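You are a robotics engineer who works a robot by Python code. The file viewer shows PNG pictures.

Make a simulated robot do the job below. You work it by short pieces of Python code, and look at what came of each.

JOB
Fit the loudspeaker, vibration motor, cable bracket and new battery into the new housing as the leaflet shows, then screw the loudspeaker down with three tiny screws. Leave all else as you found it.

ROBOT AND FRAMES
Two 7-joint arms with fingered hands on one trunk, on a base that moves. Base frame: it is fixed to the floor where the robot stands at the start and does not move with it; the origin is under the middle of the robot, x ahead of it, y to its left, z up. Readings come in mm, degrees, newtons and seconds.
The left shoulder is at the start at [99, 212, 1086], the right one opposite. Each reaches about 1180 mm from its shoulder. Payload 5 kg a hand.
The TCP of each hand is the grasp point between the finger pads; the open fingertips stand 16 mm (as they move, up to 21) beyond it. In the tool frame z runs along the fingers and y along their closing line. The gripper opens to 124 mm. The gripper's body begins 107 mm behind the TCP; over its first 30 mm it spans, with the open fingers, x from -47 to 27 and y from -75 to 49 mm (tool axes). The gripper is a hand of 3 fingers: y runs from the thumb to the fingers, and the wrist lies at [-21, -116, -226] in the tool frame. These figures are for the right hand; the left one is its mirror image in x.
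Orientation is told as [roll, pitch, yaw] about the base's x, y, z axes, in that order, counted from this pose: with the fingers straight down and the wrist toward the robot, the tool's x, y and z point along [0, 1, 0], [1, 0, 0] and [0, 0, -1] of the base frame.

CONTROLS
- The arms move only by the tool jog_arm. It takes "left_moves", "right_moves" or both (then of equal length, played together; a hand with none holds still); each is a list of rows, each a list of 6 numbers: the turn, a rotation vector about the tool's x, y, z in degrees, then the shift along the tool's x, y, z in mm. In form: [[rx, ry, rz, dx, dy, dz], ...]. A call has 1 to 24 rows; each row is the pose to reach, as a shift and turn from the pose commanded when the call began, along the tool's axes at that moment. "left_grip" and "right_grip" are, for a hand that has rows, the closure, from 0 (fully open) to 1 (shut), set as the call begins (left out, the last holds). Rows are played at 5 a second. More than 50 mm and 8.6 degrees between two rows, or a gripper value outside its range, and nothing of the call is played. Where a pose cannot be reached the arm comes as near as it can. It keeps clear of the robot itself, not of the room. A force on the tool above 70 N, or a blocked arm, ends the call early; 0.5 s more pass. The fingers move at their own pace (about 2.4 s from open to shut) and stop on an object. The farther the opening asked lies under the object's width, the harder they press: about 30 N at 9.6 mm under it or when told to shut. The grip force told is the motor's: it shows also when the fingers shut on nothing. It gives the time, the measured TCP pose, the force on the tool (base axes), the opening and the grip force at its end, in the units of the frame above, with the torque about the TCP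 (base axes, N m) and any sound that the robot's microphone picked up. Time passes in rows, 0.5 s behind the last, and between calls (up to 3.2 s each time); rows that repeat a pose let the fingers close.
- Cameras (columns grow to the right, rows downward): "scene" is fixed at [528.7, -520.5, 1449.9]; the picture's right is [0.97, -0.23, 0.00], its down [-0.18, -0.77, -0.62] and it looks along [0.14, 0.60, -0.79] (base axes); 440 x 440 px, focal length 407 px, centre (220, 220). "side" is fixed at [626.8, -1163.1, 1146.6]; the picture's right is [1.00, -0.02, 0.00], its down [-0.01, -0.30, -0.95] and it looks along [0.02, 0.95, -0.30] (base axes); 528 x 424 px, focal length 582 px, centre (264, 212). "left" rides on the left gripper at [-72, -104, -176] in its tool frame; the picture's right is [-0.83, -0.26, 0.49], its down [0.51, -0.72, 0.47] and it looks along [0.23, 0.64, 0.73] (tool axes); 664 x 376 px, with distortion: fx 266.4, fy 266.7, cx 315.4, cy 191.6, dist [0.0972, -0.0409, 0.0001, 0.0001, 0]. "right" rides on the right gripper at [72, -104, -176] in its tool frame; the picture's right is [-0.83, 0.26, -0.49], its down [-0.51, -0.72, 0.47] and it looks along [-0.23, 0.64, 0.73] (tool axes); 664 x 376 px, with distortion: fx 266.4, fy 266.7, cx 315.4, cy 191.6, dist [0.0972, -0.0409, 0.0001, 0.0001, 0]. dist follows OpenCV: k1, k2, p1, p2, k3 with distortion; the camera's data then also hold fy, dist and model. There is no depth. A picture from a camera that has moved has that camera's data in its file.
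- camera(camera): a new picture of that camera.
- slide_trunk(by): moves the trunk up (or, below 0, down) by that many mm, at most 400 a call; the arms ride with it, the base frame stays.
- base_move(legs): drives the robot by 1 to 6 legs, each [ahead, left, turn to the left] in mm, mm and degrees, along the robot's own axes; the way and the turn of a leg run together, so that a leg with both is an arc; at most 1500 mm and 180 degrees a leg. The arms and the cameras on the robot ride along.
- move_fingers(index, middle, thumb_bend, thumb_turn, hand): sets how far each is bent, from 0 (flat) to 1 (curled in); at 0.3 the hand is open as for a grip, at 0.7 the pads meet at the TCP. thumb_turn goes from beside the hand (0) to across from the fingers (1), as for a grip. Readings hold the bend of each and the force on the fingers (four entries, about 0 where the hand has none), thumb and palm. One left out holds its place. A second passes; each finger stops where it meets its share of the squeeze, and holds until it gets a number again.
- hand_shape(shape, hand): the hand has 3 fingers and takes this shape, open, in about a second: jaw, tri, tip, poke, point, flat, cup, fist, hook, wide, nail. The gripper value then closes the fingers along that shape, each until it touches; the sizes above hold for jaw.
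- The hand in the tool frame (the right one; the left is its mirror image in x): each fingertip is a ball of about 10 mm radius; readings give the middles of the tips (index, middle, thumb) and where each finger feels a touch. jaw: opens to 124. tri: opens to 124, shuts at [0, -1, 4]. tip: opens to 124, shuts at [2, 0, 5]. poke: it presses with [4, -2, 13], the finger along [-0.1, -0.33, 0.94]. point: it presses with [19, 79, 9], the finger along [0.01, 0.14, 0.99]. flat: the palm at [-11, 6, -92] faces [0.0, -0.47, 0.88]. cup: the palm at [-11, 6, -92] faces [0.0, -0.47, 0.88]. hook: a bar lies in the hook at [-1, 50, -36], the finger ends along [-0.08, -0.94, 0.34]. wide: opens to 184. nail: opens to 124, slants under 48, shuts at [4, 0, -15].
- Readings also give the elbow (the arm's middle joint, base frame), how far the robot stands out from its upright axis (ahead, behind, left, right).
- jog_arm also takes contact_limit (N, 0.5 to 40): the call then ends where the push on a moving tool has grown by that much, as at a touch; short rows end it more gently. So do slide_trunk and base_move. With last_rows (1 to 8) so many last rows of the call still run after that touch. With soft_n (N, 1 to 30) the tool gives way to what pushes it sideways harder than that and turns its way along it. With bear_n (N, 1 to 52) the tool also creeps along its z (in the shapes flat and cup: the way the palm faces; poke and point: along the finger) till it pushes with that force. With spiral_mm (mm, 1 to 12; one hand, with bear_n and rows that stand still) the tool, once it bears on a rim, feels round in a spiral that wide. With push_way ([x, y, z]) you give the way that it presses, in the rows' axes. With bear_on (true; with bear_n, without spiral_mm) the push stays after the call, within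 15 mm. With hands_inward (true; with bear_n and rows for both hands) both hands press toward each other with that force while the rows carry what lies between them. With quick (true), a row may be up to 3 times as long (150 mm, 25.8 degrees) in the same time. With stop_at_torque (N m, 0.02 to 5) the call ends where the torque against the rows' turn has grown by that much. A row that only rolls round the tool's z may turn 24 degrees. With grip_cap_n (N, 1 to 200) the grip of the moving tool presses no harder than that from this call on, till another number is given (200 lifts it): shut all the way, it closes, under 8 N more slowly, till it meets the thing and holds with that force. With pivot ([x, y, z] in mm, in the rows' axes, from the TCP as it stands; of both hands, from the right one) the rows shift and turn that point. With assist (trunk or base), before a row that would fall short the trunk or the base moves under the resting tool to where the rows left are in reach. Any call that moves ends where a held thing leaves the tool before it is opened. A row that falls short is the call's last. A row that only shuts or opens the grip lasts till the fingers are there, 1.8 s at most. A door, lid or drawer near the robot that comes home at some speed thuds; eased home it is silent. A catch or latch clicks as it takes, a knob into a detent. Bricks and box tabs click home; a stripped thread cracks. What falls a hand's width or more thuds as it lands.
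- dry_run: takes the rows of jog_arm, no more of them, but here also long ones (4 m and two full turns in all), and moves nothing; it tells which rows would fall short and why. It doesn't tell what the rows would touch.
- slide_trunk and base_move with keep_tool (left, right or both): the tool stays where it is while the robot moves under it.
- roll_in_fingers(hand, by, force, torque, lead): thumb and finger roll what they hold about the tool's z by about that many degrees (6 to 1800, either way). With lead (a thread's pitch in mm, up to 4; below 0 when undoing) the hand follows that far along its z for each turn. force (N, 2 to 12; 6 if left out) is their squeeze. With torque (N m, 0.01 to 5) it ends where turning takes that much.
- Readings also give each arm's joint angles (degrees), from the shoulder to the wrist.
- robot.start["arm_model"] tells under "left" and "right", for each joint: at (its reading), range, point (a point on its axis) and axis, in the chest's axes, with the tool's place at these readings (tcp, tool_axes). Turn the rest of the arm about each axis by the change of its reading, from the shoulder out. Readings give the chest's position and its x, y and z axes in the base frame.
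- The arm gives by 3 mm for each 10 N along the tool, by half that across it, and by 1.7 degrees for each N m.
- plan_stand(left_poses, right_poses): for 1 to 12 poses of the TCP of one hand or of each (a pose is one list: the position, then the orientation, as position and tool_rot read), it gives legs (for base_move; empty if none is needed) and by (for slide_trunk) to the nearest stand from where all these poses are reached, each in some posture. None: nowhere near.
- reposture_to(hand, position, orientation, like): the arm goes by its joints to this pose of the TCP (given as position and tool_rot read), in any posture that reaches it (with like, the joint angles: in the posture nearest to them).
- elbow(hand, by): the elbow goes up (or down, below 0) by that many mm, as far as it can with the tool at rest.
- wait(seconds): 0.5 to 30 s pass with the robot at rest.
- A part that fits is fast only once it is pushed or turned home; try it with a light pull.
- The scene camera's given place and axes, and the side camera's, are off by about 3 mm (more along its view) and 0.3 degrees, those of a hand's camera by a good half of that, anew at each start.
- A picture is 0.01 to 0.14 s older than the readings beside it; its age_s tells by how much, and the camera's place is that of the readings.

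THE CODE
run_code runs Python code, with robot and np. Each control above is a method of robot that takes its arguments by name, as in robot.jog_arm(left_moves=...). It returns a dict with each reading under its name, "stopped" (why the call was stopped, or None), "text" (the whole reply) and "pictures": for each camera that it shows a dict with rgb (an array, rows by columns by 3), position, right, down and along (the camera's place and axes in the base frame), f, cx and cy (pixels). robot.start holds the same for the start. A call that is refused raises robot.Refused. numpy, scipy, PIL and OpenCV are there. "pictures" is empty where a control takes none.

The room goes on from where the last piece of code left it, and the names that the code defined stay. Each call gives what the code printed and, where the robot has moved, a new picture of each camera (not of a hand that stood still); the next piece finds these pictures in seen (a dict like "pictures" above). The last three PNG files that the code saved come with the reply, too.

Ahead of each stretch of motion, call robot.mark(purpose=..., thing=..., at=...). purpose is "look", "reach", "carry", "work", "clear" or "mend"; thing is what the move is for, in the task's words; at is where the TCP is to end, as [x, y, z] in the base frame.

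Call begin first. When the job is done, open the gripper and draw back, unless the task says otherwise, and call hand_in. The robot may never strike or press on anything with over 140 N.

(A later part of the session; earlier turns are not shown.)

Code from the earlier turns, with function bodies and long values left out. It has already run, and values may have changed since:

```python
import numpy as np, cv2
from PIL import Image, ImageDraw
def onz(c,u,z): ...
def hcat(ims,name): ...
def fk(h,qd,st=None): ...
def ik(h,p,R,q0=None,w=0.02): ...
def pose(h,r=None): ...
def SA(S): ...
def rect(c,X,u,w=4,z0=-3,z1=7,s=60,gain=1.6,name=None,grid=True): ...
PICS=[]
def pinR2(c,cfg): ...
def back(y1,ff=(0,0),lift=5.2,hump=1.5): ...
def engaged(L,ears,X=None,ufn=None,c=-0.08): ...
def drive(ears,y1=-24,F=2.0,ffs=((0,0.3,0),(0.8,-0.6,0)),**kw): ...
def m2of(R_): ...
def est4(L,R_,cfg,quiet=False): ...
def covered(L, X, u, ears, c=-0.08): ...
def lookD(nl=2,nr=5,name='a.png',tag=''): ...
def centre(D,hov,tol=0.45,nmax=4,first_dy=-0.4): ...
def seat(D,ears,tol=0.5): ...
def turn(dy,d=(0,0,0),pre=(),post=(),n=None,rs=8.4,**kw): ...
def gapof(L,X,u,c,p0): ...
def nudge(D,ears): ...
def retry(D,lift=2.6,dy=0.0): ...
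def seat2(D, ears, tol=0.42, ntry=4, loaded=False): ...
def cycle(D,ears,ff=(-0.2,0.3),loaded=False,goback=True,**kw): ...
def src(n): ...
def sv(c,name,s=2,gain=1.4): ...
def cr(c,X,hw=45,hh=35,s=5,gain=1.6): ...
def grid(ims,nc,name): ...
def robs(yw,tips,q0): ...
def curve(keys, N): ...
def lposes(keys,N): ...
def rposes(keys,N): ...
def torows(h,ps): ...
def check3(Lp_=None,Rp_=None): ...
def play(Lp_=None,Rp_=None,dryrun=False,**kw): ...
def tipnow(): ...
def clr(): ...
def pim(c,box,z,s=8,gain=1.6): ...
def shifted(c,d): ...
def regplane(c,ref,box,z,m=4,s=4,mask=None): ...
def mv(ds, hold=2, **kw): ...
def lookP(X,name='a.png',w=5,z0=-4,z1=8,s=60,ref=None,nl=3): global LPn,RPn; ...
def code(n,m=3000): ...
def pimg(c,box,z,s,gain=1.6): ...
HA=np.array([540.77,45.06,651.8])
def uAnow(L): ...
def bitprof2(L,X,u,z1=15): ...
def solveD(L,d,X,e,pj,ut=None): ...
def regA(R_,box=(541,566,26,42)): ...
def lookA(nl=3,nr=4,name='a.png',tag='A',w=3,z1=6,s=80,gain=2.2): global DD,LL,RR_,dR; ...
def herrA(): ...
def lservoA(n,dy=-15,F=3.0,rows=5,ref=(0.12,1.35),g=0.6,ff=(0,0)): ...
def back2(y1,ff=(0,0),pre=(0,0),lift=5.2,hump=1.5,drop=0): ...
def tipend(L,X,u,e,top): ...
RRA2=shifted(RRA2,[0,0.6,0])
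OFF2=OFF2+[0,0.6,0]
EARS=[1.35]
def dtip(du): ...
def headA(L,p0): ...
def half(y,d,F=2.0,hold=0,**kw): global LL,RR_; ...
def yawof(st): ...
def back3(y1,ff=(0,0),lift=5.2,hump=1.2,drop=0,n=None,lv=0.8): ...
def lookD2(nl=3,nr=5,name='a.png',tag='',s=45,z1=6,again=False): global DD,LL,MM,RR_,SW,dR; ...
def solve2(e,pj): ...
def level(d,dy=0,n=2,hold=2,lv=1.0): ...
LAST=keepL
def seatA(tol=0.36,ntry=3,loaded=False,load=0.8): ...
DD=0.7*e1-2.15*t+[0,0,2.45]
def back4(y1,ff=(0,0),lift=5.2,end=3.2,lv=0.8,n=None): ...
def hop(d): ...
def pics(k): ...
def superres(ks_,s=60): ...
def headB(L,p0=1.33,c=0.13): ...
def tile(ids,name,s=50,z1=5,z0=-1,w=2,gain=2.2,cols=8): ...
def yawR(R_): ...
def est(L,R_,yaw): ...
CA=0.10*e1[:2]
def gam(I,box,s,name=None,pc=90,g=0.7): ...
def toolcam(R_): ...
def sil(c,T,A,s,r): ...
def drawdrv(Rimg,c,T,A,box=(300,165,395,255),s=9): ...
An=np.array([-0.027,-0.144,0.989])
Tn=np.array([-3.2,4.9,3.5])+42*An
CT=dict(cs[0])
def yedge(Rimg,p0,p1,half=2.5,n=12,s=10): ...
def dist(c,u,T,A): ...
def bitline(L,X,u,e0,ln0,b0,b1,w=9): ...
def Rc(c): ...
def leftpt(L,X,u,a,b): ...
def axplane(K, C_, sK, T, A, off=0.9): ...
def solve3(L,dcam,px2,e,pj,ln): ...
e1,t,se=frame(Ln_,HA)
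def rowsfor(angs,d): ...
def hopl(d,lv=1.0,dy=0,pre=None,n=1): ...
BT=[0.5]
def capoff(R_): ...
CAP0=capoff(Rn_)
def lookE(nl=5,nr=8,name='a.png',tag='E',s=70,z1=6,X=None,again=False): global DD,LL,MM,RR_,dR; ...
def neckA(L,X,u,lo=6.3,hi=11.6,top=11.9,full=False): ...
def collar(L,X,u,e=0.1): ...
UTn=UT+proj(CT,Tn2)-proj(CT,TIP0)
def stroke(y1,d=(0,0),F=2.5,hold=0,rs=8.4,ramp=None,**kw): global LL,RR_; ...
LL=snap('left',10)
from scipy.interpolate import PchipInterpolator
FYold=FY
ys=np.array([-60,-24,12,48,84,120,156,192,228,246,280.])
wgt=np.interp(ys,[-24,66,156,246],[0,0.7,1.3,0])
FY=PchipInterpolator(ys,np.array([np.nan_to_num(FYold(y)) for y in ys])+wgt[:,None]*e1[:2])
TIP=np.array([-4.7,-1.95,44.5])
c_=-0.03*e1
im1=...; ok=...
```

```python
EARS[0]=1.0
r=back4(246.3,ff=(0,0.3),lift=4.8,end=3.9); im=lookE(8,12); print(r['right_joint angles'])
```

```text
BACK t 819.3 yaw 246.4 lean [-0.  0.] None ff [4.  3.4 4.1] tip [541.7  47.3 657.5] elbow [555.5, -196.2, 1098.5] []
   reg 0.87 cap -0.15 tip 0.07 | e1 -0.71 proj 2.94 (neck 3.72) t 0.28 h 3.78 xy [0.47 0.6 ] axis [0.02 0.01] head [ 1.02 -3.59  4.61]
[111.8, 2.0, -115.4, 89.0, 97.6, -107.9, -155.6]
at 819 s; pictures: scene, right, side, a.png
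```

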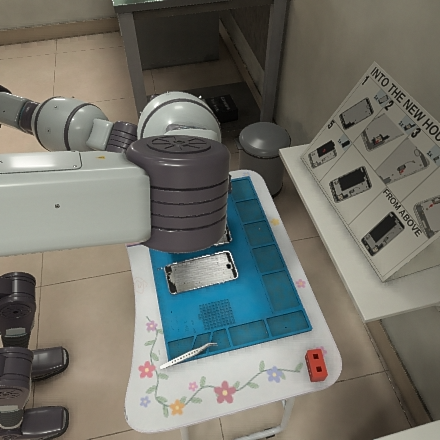

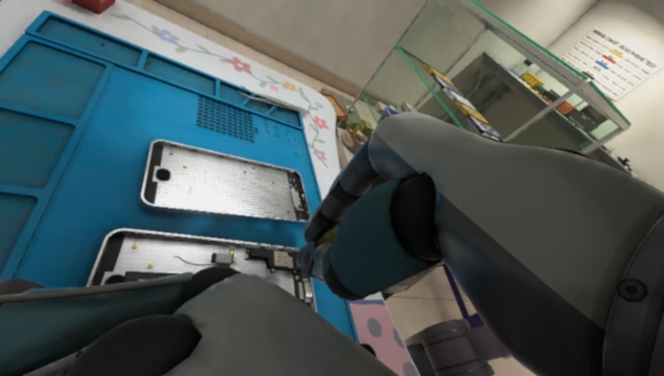

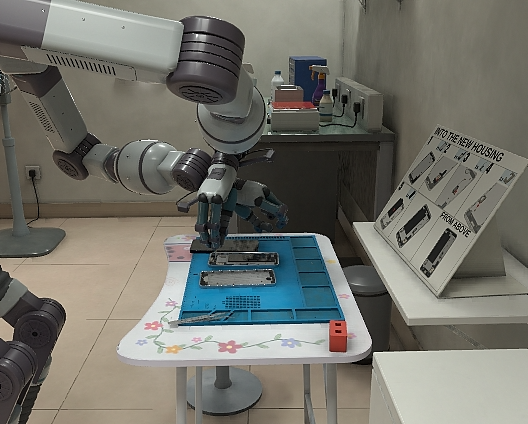

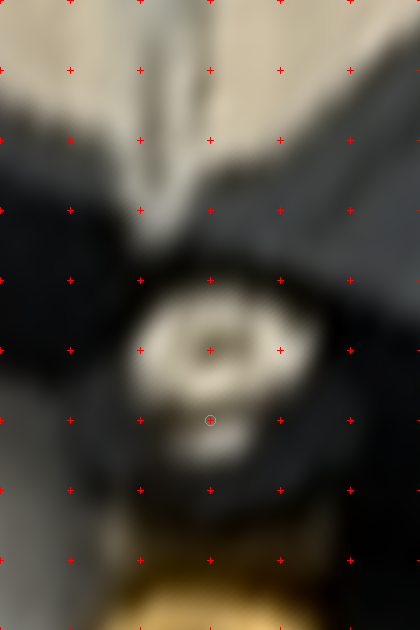

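```python
def seatE(tgt=(0.14,0.2),tol=(0.2,0.3),F=2.0,htop=None):
    # ease over the recess, then set down
    ims=[]; hd=EARS[0]/0.82+0.1
    for k in range(3):
        de,dt=tgt[0]-DD@e1,tgt[1]-DD@t; c_=de*e1+dt*t
        if abs(de)<tol[0] and abs(dt)<tol[1]: break
        dz=hd+1.6-DD[2]
        if c_[1]>0.15: r=hop(c_+[0,0,dz])
        else: r=mv([0.6*c_+[0,0,0.5*dz],c_+[0,0,dz]],hold=2)
        ims.append(lookE(8,12,name=None,s=50))
    else:
        de,dt=tgt[0]-DD@e1,tgt[1]-DD@t
        if not(abs(de)<tol[0] and abs(dt)<tol[1]): hcat(ims,'a.png'); return False
    c_=0.7*(de*e1+dt*t); c_[1]=min(c_[1],0); dz=-(DD[2]-(hd-0.25)+0.5*F)
    r=mv([c_+[0,0,0.25*dz],c_+[0,0,0.65*dz],c_+[0,0,dz]],hold=2); ims.append(lookE(8,8,name=None,s=50)); hcat(ims,'a.png'); return True
print(seatE())
```

```text
t 820.2 None F [0.47, -0.08, -0.59] ff [4.  3.5 3.9] tip [540.8  45.4 656.2] []
   reg 0.88 cap -0.28 tip 0.86 | e1 -0.04 proj 1.97 (neck 1.97) t 0.10 h 2.48 xy [-0.02  0.11] axis [0.02 0.  ] head [ 0.93 -3.59  4.52]
t 821.3 None F [-0.32, -0.08, 2.6] ff [4.3 3.5 4.3] tip [541.1  46.4 654.7] []
   reg 0.88 cap -0.35 tip 0.85 | e1 -0.16 proj 1.97 (neck 1.97) t 0.17 h 2.53 xy [0.05 0.23] axis [0.02 0.  ] head [ 0.83 -3.6   4.43]
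True
at 821 s; pictures: scene, side, a.png
```

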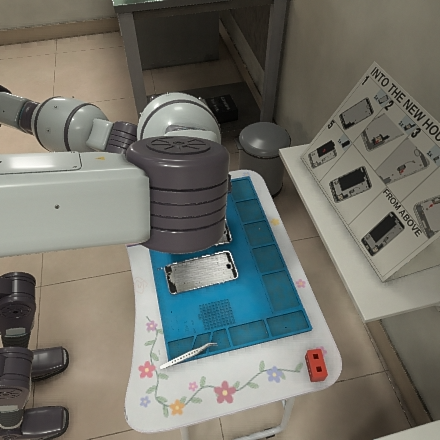

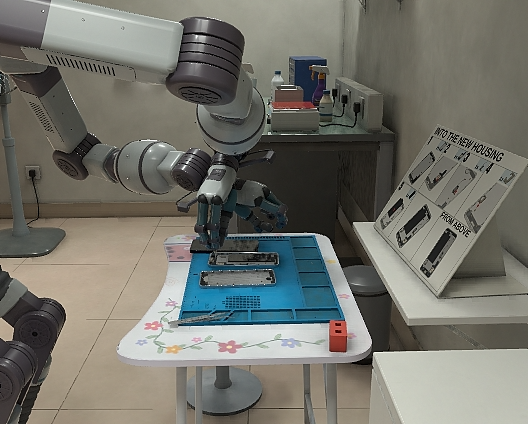

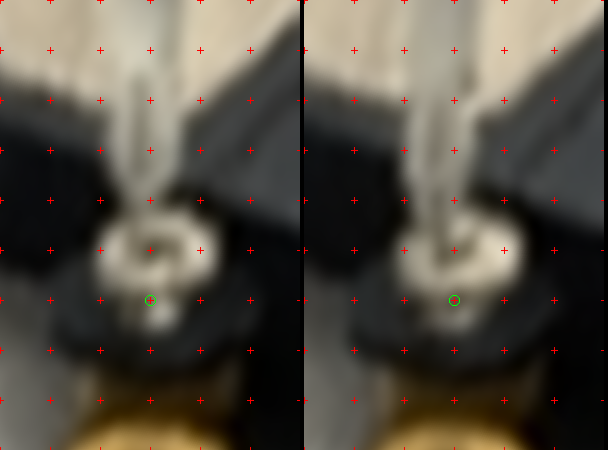

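```python
c_=0.42*e1-0.05*t
r=mv([[0,0,1.9],c_+[0,0,1.9],c_+[0,0,0.8],c_+[0,0,-0.3]],hold=2); im=lookE(8,8)
```

```text
t 822.6 None F [-0.44, 0.12, 0.25] ff [4.2 3.5 4.2] tip [540.6  45.3 654.9] []
   reg 0.88 cap 0.50 tip 0.83 | e1 1.88 proj 0.42 (neck 0.42) t 0.33 h 0.75 xy [-1.78 -0.67] axis [0. 0.] head [ 0.94 -3.6   4.54]
at 823 s; pictures: scene, side, a.png
```

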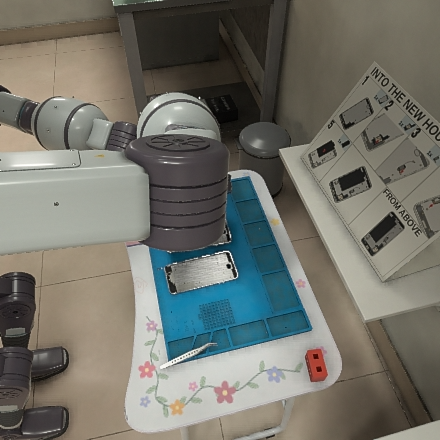

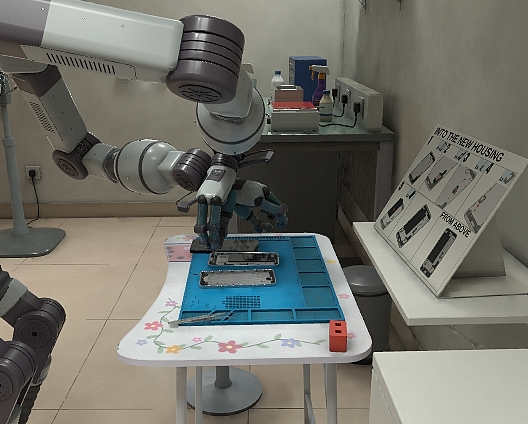

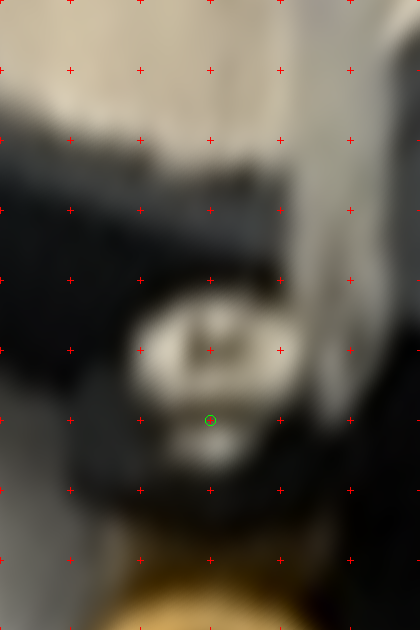

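```python
r=hopl(-1.6*e1+[0,0,3.1],lv=0,pre=2.4); im=lookE(8,12)
```

```text
t 824.0 yaw 246.3 lean [-0.  0.] None [0.13, -0.09, -0.63] [4.2 3.5 4.2] [541.   46.8 655.7]
   reg 0.87 cap -0.22 tip 0.78 | e1 -0.37 proj 2.27 (neck 2.27) t 0.21 h 2.92 xy [0.21 0.37] axis [0.02 0.  ] head [ 0.95 -3.57  4.52]
at 824 s; pictures: scene, side, a.png
```

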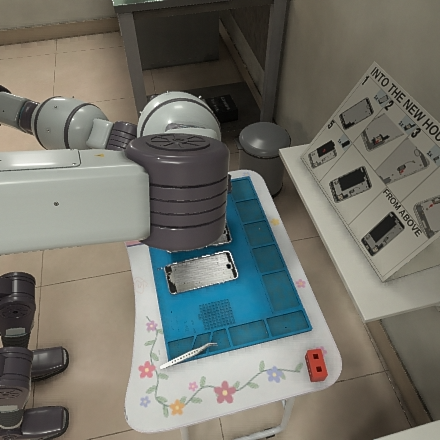

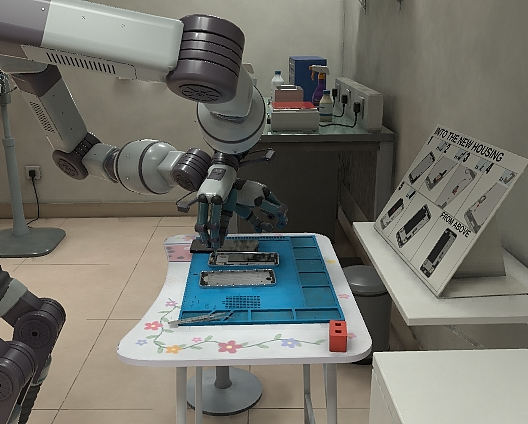

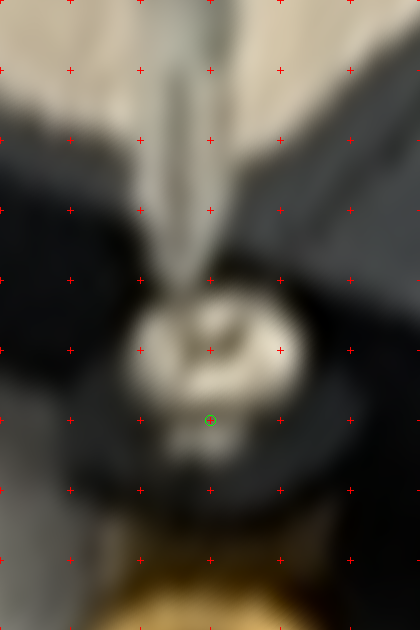

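```python
c_=0.58*e1
r=mv([0.6*c_+[0,0,-0.15],c_+[0,0,-0.3]],hold=2); im=lookE(8,12)
```

```text
t 824.9 None F [0.2, -0.18, -0.14] ff [4.3 3.7 4.2] tip [541.   46.8 655.8] []
   reg 0.87 cap -0.20 tip 0.52 | e1 -0.36 proj 2.51 (neck 2.42) t 0.24 h 3.23 xy [0.19 0.39] axis [0.02 0.01] head [ 0.98 -3.56  4.54]
at 825 s; pictures: scene, side, a.png
```

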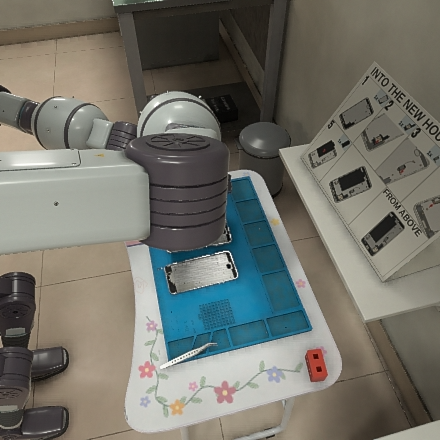

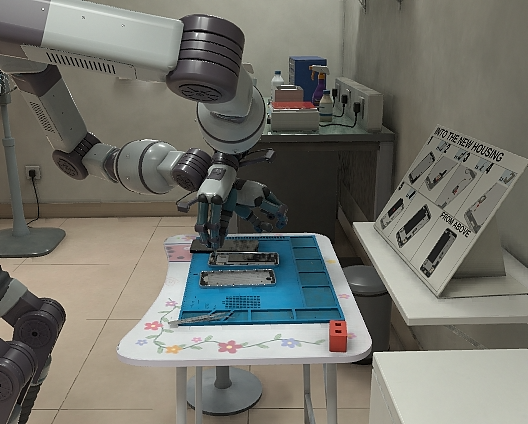

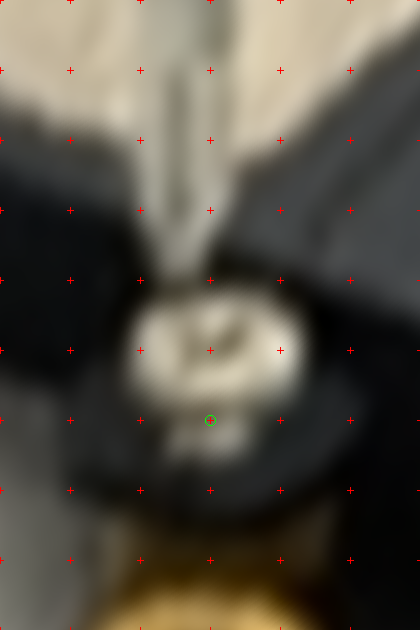

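```python
q0=np.array(LAST['right_joint angles']); p,R=pose('right'); q0,ee=ik('right',p,R,q0); print(q0.round(1),ee)
J=[]
for d in np.eye(3):
    q,ee=ik('right',p+5*d,R,q0); J.append((q-q0)/5)
J=np.array(J); print(J.round(3))
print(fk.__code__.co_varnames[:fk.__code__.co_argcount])
def tipq(q):
    o=fk('right',q); return o[0]+o[1]@TIP
Jt=np.array([(tipq(q0+0.1*np.eye(7)[j])-tipq(q0))*10 for j in range(7)]); print(Jt.round(2))
```

```text
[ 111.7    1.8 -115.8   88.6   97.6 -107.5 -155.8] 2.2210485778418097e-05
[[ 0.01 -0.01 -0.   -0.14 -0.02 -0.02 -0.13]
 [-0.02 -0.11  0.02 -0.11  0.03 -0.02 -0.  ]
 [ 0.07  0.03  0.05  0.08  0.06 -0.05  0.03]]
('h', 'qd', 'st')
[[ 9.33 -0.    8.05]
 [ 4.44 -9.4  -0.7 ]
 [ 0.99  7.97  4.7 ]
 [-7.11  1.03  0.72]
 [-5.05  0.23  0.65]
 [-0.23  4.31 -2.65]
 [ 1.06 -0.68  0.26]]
at 825 s; pictures: none, as the robot has not moved
```

```python
r=mv([[0,0,-0.8]],hold=2); im=lookE(8,12)
```

```text
t 825.6 None F [0.25, -0.11, -0.03] ff [4.3 3.6 4.3] tip [540.7  47.3 654.6] []
   reg 0.88 cap -0.34 tip 0.92 | e1 -0.33 proj 1.82 (neck 1.82) t 0.07 h 2.27 xy [0.25 0.23] axis [0.01 0.  ] head [ 0.9  -3.58  4.48]
at 826 s; pictures: scene, side, a.png
```

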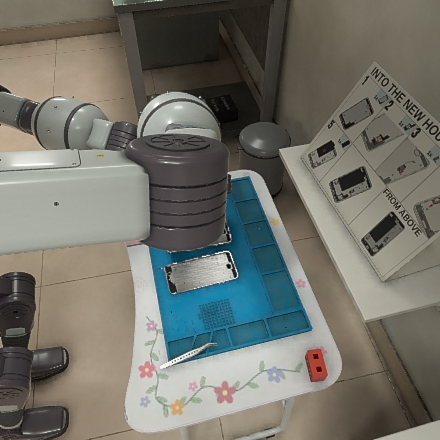

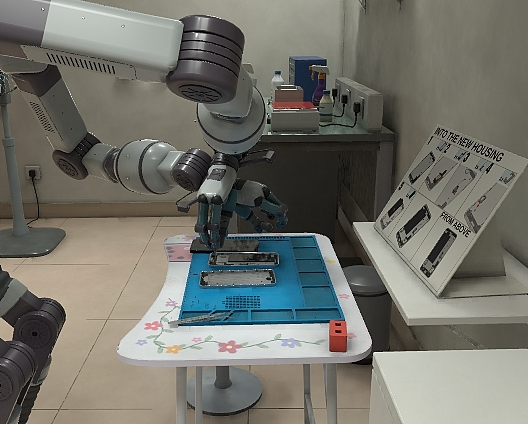

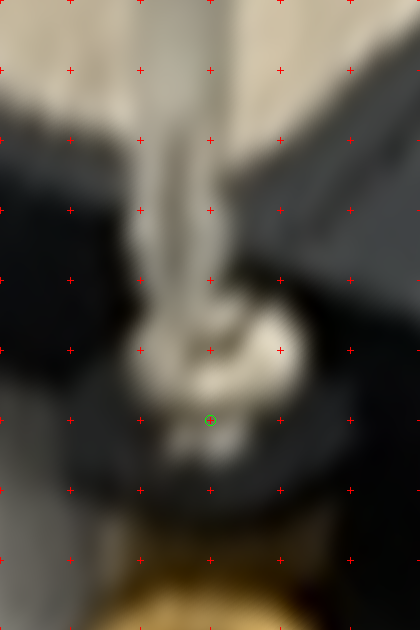

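```python
ims=[]
for k in range(3):
    r=mv([0.45*e1],hold=2); ims.append(lookE(8,8,name=None,s=60))
    if DD@e1>-0.05: break
hcat(ims,'a.png')
```

```text
t 826.3 None F [0.08, -0.37, -0.31] ff [4.1 3.6 4.1] tip [540.8  47.2 656.8] []
   reg 0.88 cap -0.27 tip 0.94 | e1 0.45 proj 1.47 (neck 1.47) t 0.75 h 2.33 xy [-0.77  0.42] axis [0.01 0.  ] head [ 0.91 -3.6   4.51]
at 826 s; pictures: scene, side, a.png
```

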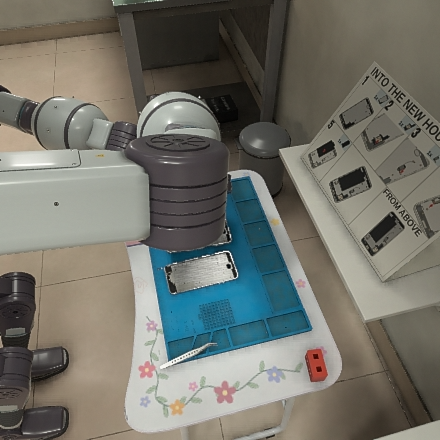

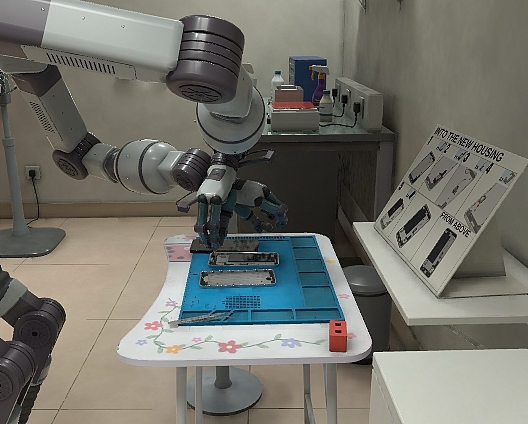

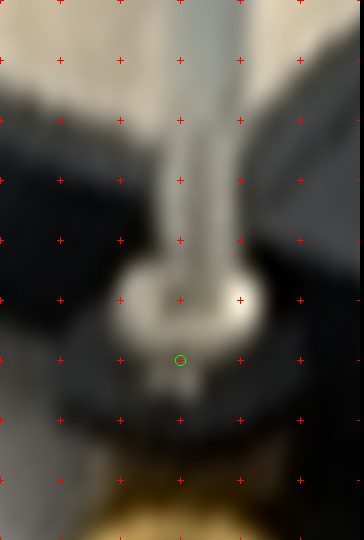

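```python
r=mv([[0.2,-0.4,-0.3],[0.25,-0.45,-0.8]],hold=2); im=lookE(8,8)
```

```text
t 827.2 None F [-0.78, 0.12, -0.31] ff [4.2 3.8 4.3] tip [541.1  46.2 654.9] []
   reg 0.88 cap 0.85 tip 0.82 | e1 0.27 proj 1.47 (neck 1.47) t 0.29 h 2.00 xy [-0.37  0.12] axis [0.01 0.02] head [ 0.94 -3.58  4.52]
at 827 s; pictures: scene, side, a.png
```

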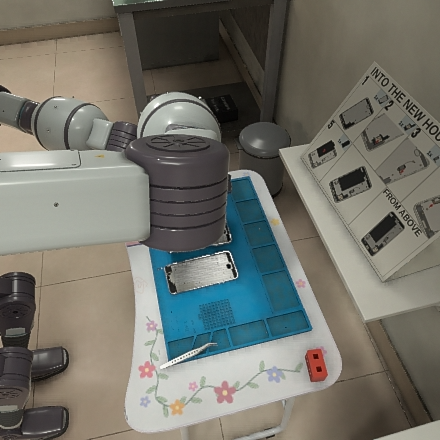

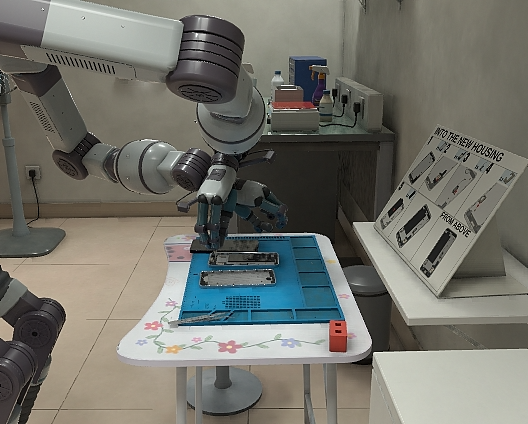

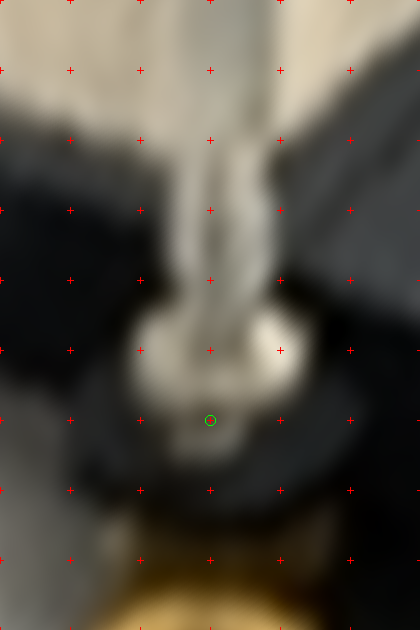

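```python
wgt=np.interp(ys,[-60,-24,66,156,246],[0.8,1.0,3.2,1.6,0]); FY=PchipInterpolator(ys,np.array([np.nan_to_num(FYold(y)) for y in ys])+wgt[:,None]*e1[:2])
r=mv([[-0.15,0.1,-0.7],[-0.3,0.2,-1.4]],hold=2); ims=[lookE(8,6,name=None,s=60,z1=5)]
if PICS[-1][4] is not None and abs(DD@e1-0.17)<0.25 and neckA(LL,HA,uAnow(LL))[1]<1.35:
    EARS[0]=0.88; ok,im1,hd=stroke(66); ims+=im1
    if ok: EARS[0]=0.82; ok,im2,hd=stroke(-24); ims+=im2
hcat(ims,'a.png')
```

```text
t 828.1 None F [0.06, 0.56, 2.13] ff [4.3 3.8 4.5] tip [539.5  45.8 655.1] []
   reg 0.88 cap -0.05 tip 0.84 | e1 0.29 proj 1.32 (neck 1.32) t 0.45 h 1.93 xy [-0.48  0.24] axis [0.03 0.01] head [ 0.86 -3.61  4.47]
t 833.1 yaw 66.1 None F [0.2, -0.5, 1.4] ff [4.7 4.3 4.9] tip [539.7  46.9 655.1] []
    head [ 0.79 -3.63  4.42] bit e1 0.12 proj 0.52 collar nan lean 0.012 (hand 0.000) cap 1.43 [-0.03, -0.03, 0.01] 6.4 [-14.9, 8.6, 4.1]
t 835.8 yaw -24.4 None F [0.3, 0.3, 2.3] ff [4.8 4.  4.9] tip [540.8  46.6 654.6] []
    head [ 0.72 -3.6   4.32] bit e1 0.18 proj 0.57 collar nan lean 0.008 (hand 0.000) cap -1.37 [-0.01, -0.02, 0.03] 6.4 [-14.9, 8.6, 4.1]
at 836 s; pictures: scene, right, side
```

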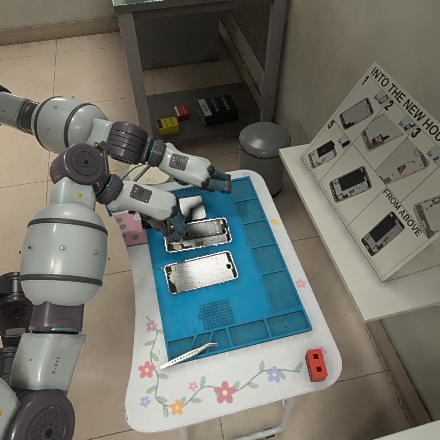

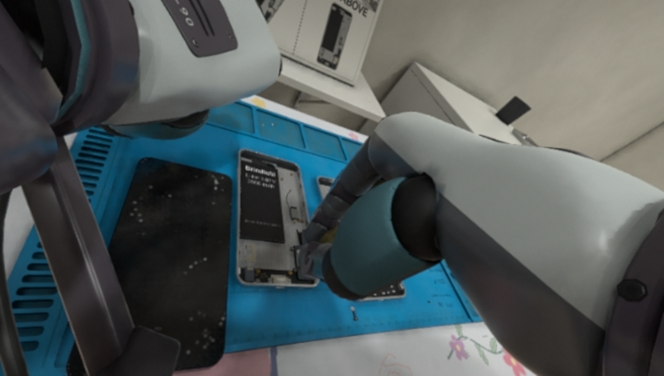

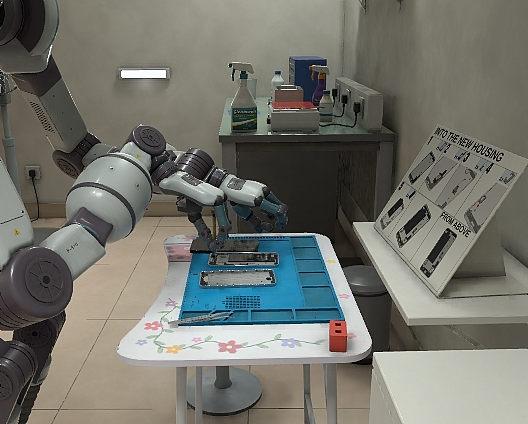

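```python
EARS[0]=0.8; HOP=np.array([-0.7,-1.1,4.5]); BT[0]=0.6
r=back4(246.3,ff=(-0.5,-0.5),lift=4.8,end=4.4); im=lookE(8,12); print(r['right_joint angles'])
```

```text
BACK t 840.9 yaw 246.5 lean [ 0.01 -0.01] None ff [4.2 3.3 3.9] tip [539.4  45.8 657.8] elbow [548.1, -195.0, 1095.1] []
   reg 0.89 cap -0.63 tip 0.47 | e1 1.94 proj 3.43 (neck 3.97) t -1.31 h 3.27 xy [-0.99 -2.11] axis [ 0.01 -0.02] head [ 0.78 -3.64  4.42]
[110.6, 2.2, -114.5, 89.0, 96.3, -109.2, -155.1]
at 841 s; pictures: scene, right, side, a.png
```

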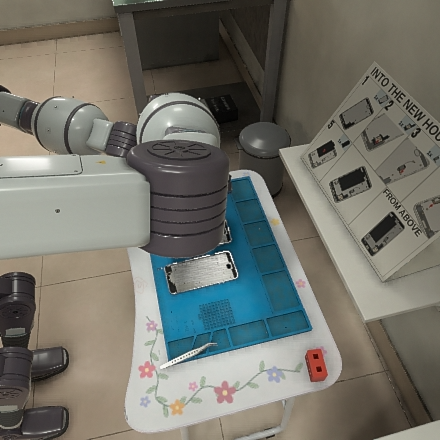

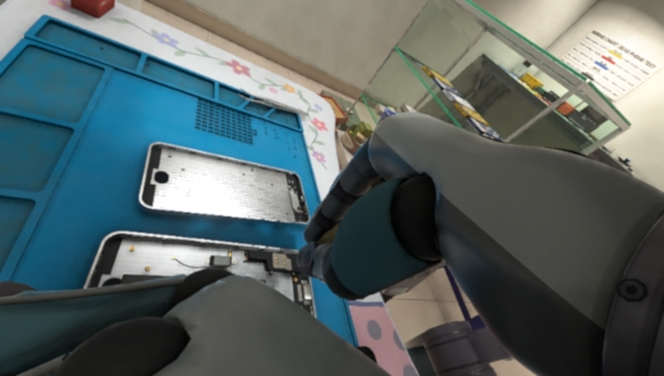

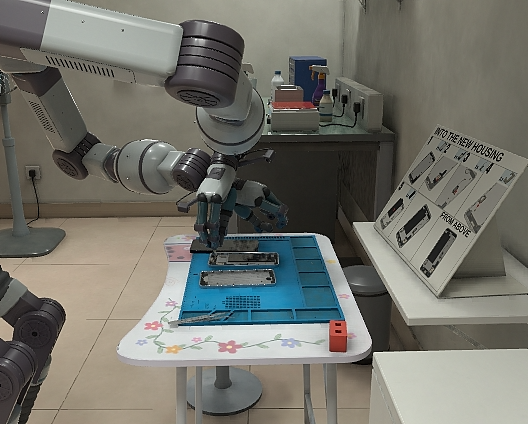

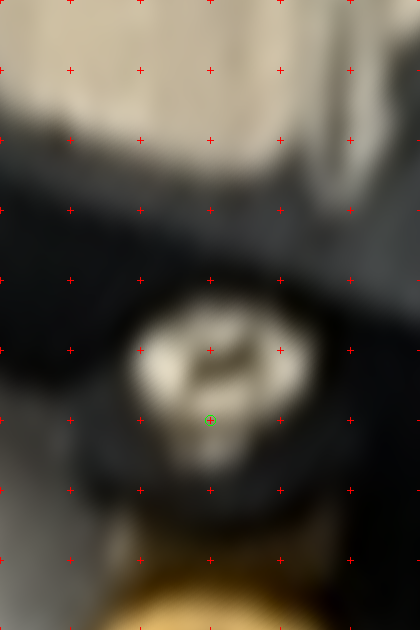

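```python
c_=np.r_[(0.17*e1)[:2]-DD[:2],-0.6]
r=mv([0.6*c_,c_],hold=2); im=lookE(8,12)
```

```text
t 841.7 None F [0.0, 0.13, -0.16] ff [4.2 3.3 4.1] tip [540.6  47.6 657.3] []
   reg 0.86 cap -0.54 tip 0.55 | e1 0.58 proj 2.39 (neck 2.42) t 0.92 h 3.56 xy [-0.96  0.5 ] axis [ 0.01 -0.02] head [ 0.85 -3.58  4.43]
at 842 s; pictures: scene, side, a.png
```

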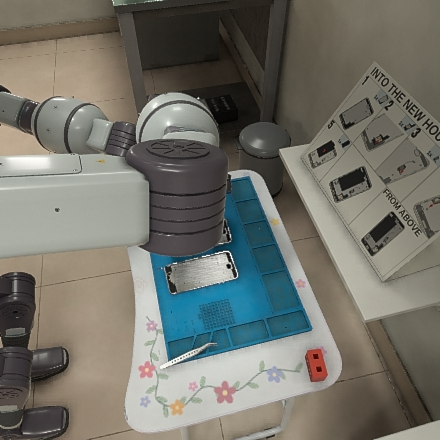

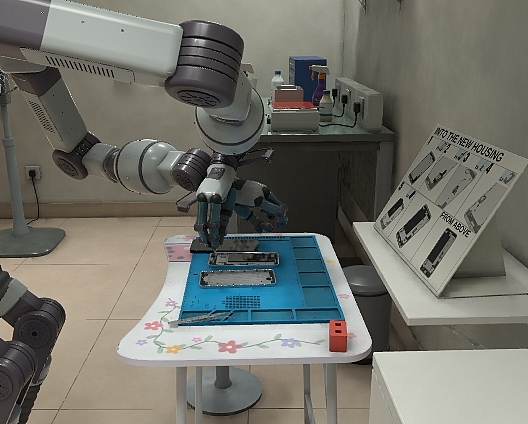

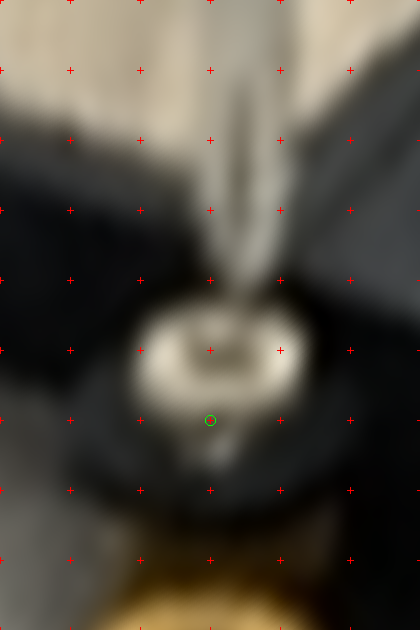

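```python
r=mv([[0,0,-0.9]],hold=2); im=lookE(8,12)
```

```text
t 842.4 None F [0.04, 0.48, -0.17] ff [4.1 3.4 3.9] tip [540.8  47.8 656.4] []
   reg 0.87 cap -0.55 tip 0.86 | e1 0.60 proj 1.32 (neck 1.32) t 0.66 h 2.09 xy [-0.85  0.27] axis [ 0.01 -0.02] head [ 0.79 -3.59  4.38]
at 842 s; pictures: scene, side, a.png
```

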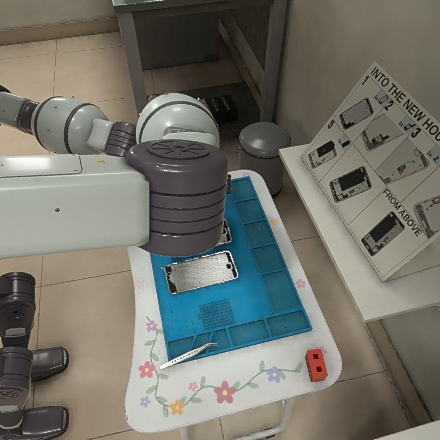

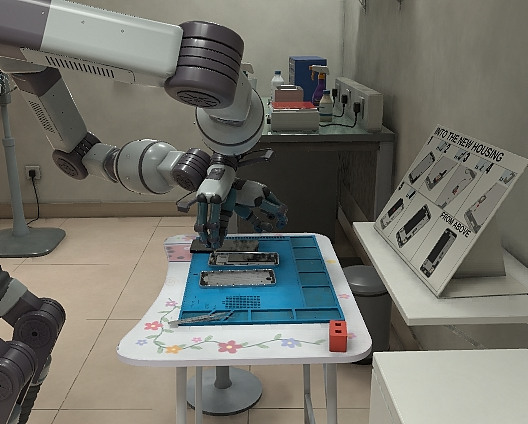

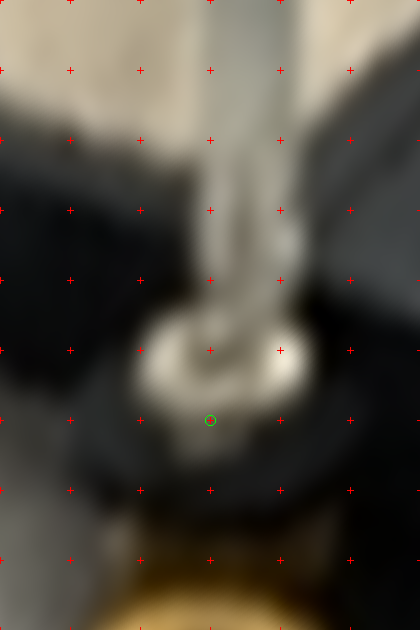

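```python
r=mv([[0.5,-0.25,-0.35]],hold=2); im=lookE(8,8)
```

```text
t 843.1 None F [-0.04, 0.24, 0.0] ff [4.2 3.2 4. ] tip [540.8  46.6 657.1] []
   reg 0.87 cap -0.58 tip 0.85 | e1 -0.26 proj 1.92 (neck 1.92) t 0.01 h 2.35 xy [0.22 0.15] axis [ 0.02 -0.02] head [ 0.83 -3.57  4.4 ]
at 843 s; pictures: scene, side, a.png
```

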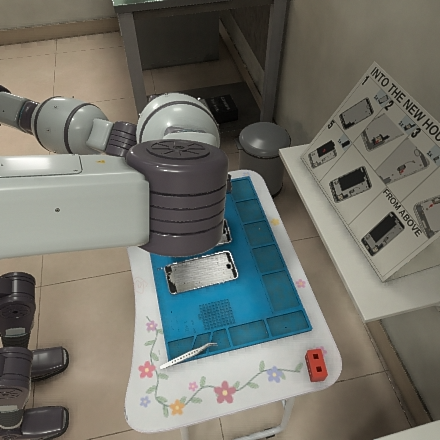

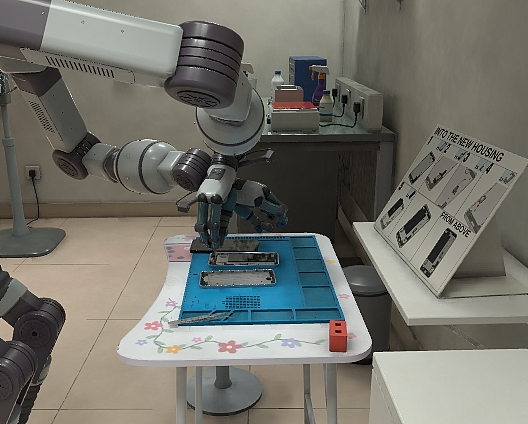

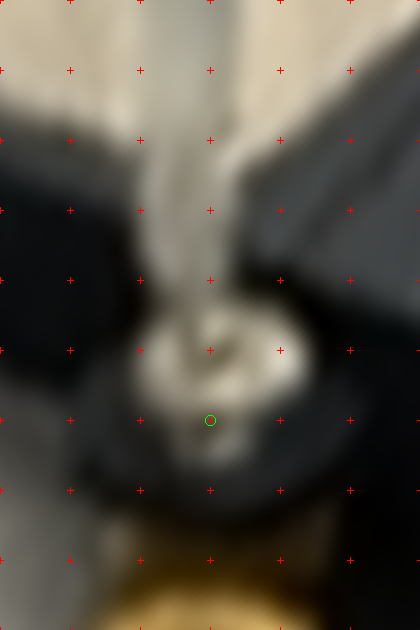

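```python
r=mv([[0.0,-0.1,-0.55]],hold=2); im=lookE(8,8)
```

```text
t 843.8 None F [-0.17, 0.02, 1.62] ff [4.2 3.4 4. ] tip [540.8  46.6 656.6] []
   reg 0.88 cap -0.64 tip 0.89 | e1 -0.29 proj 1.72 (neck 1.72) t -0.03 h 2.08 xy [0.27 0.13] axis [ 0.02 -0.02] head [ 0.73 -3.59  4.32]
at 844 s; pictures: scene, side, a.png
```

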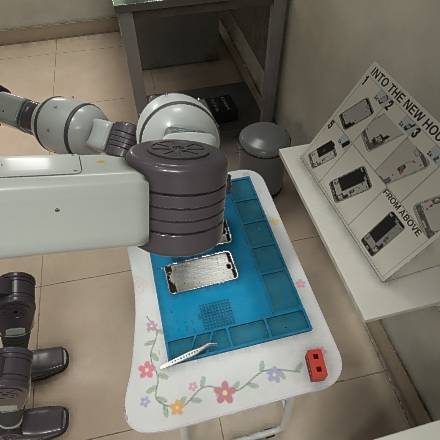

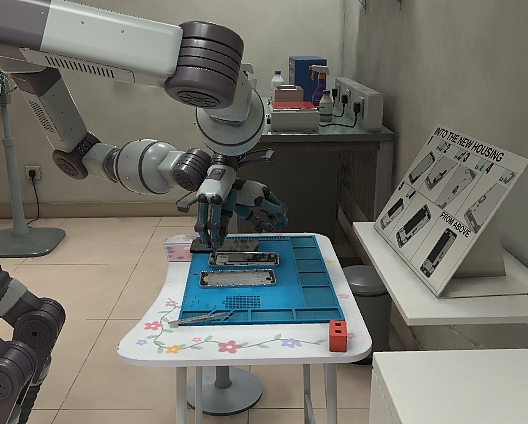

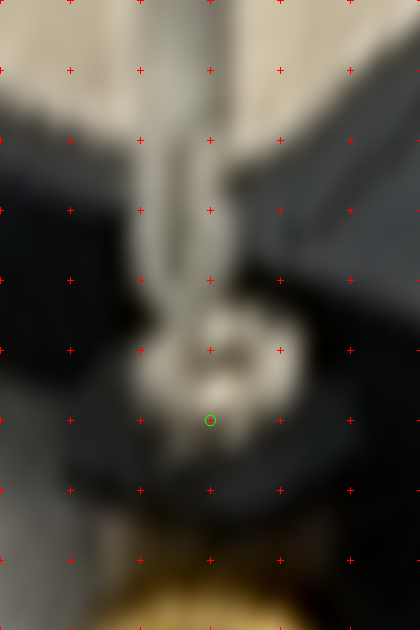

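```python
r=mv([[-0.5,0.28,0.3]],hold=2); im=lookE(8,8)
```

```text
t 844.5 None F [0.38, 0.2, 0.36] ff [4.1 3.3 4.1] tip [540.5  46.3 656.1] []
   reg 0.87 cap -0.08 tip 0.88 | e1 -0.16 proj 1.77 (neck 1.77) t 1.12 h 2.95 xy [-0.44  1.04] axis [ 0.02 -0.  ] head [ 0.74 -3.59  4.33]
at 845 s; pictures: scene, side, a.png
```

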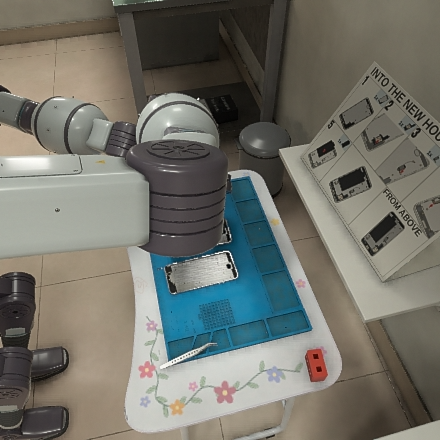

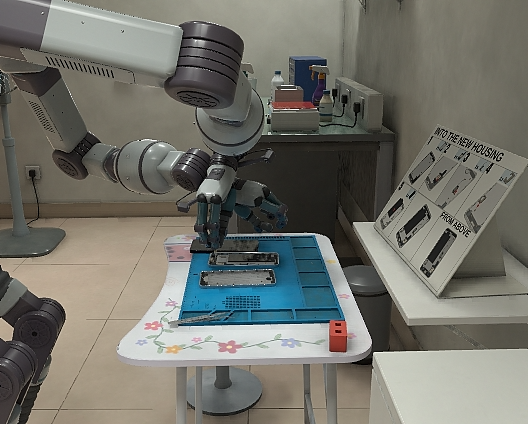

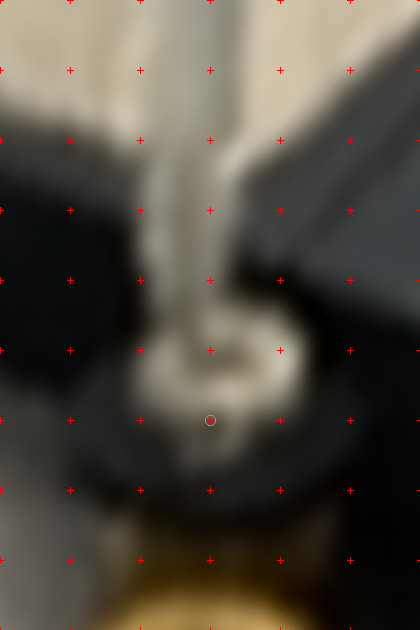

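```python
ims=[]
for i in range(-9,0):
    R_=PICS[i][3]; im=gam(R_['rgb'],(360,168,392,194),11,pc=97); d=ImageDraw.Draw(im); d.text((2,2),'%.1f %.2f'%(PICS[i][0],capoff(R_)-CAP0),fill='red')
    for u in yedge(R_,(371,183.5),(375,179.5),n=6,half=4.5): x,y=(u[0]-360+.5)*11,(u[1]-168+.5)*11; d.ellipse([x-2,y-2,x+2,y+2],fill='red')
    ims.append(im)
grid(ims,5,'a.png')
ims=[]
for i in range(-5,0):
    R_=PICS[i][3]; d_,q=regplane(shifted(R_,OFF2),RRA2,(548,585,26,47),653.2,m=5); N=onz(d_,UTn,HA[2]+2)-HA; L=PICS[i][2]
    o=bitline(L,HA,uAnow(L),PICS[i][4]@e1,0,5,19); print(PICS[i][0],q,'hand e1 %.2f t %.2f'%(N@e1,N@t),np.polyfit(o[:,0],o[:,1],1).round(3),np.round([dist(CT,u,Tn,An) for u in yedge(R_,(319,238),(333,226),half=4)],2))
    ims.append(rect(L,HA,uAnow(L),w=4,z0=-1,z1=24,s=36,gain=1.7))
hcat(ims,'b.png')
```

```text
841.7 0.86 hand e1 0.34 t 1.67 [0.02 0.42] [4.69 4.82 4.88 5.01 4.96 4.68 4.47 4.13 3.82 3.67 3.66 3.85]
842.4 0.87 hand e1 -0.60 t 1.59 [0.01 0.53] [4.76 4.89 5.1  5.16 5.05 4.84 4.65 4.33 3.97 3.54 3.61 3.81]
843.1 0.87 hand e1 -1.50 t 0.95 [ 0.01 -0.28] [4.72 4.86 5.01 5.12 4.99 4.75 4.47 4.21 3.87 3.82 3.86 3.9 ]
843.8 0.88 hand e1 -1.74 t 0.98 [ 0.01 -0.34] [4.7  4.72 4.97 5.05 4.93 4.81 4.64 4.13 3.64 3.61 3.7  3.79]
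844.5 0.87 hand e1 -1.02 t 1.71 [ 0.02 -0.26] [4.57 4.81 4.9  4.87 4.9  4.66 4.43 3.41 3.06 3.26 3.4  3.64]
at 845 s; pictures: a.png, b.png
```

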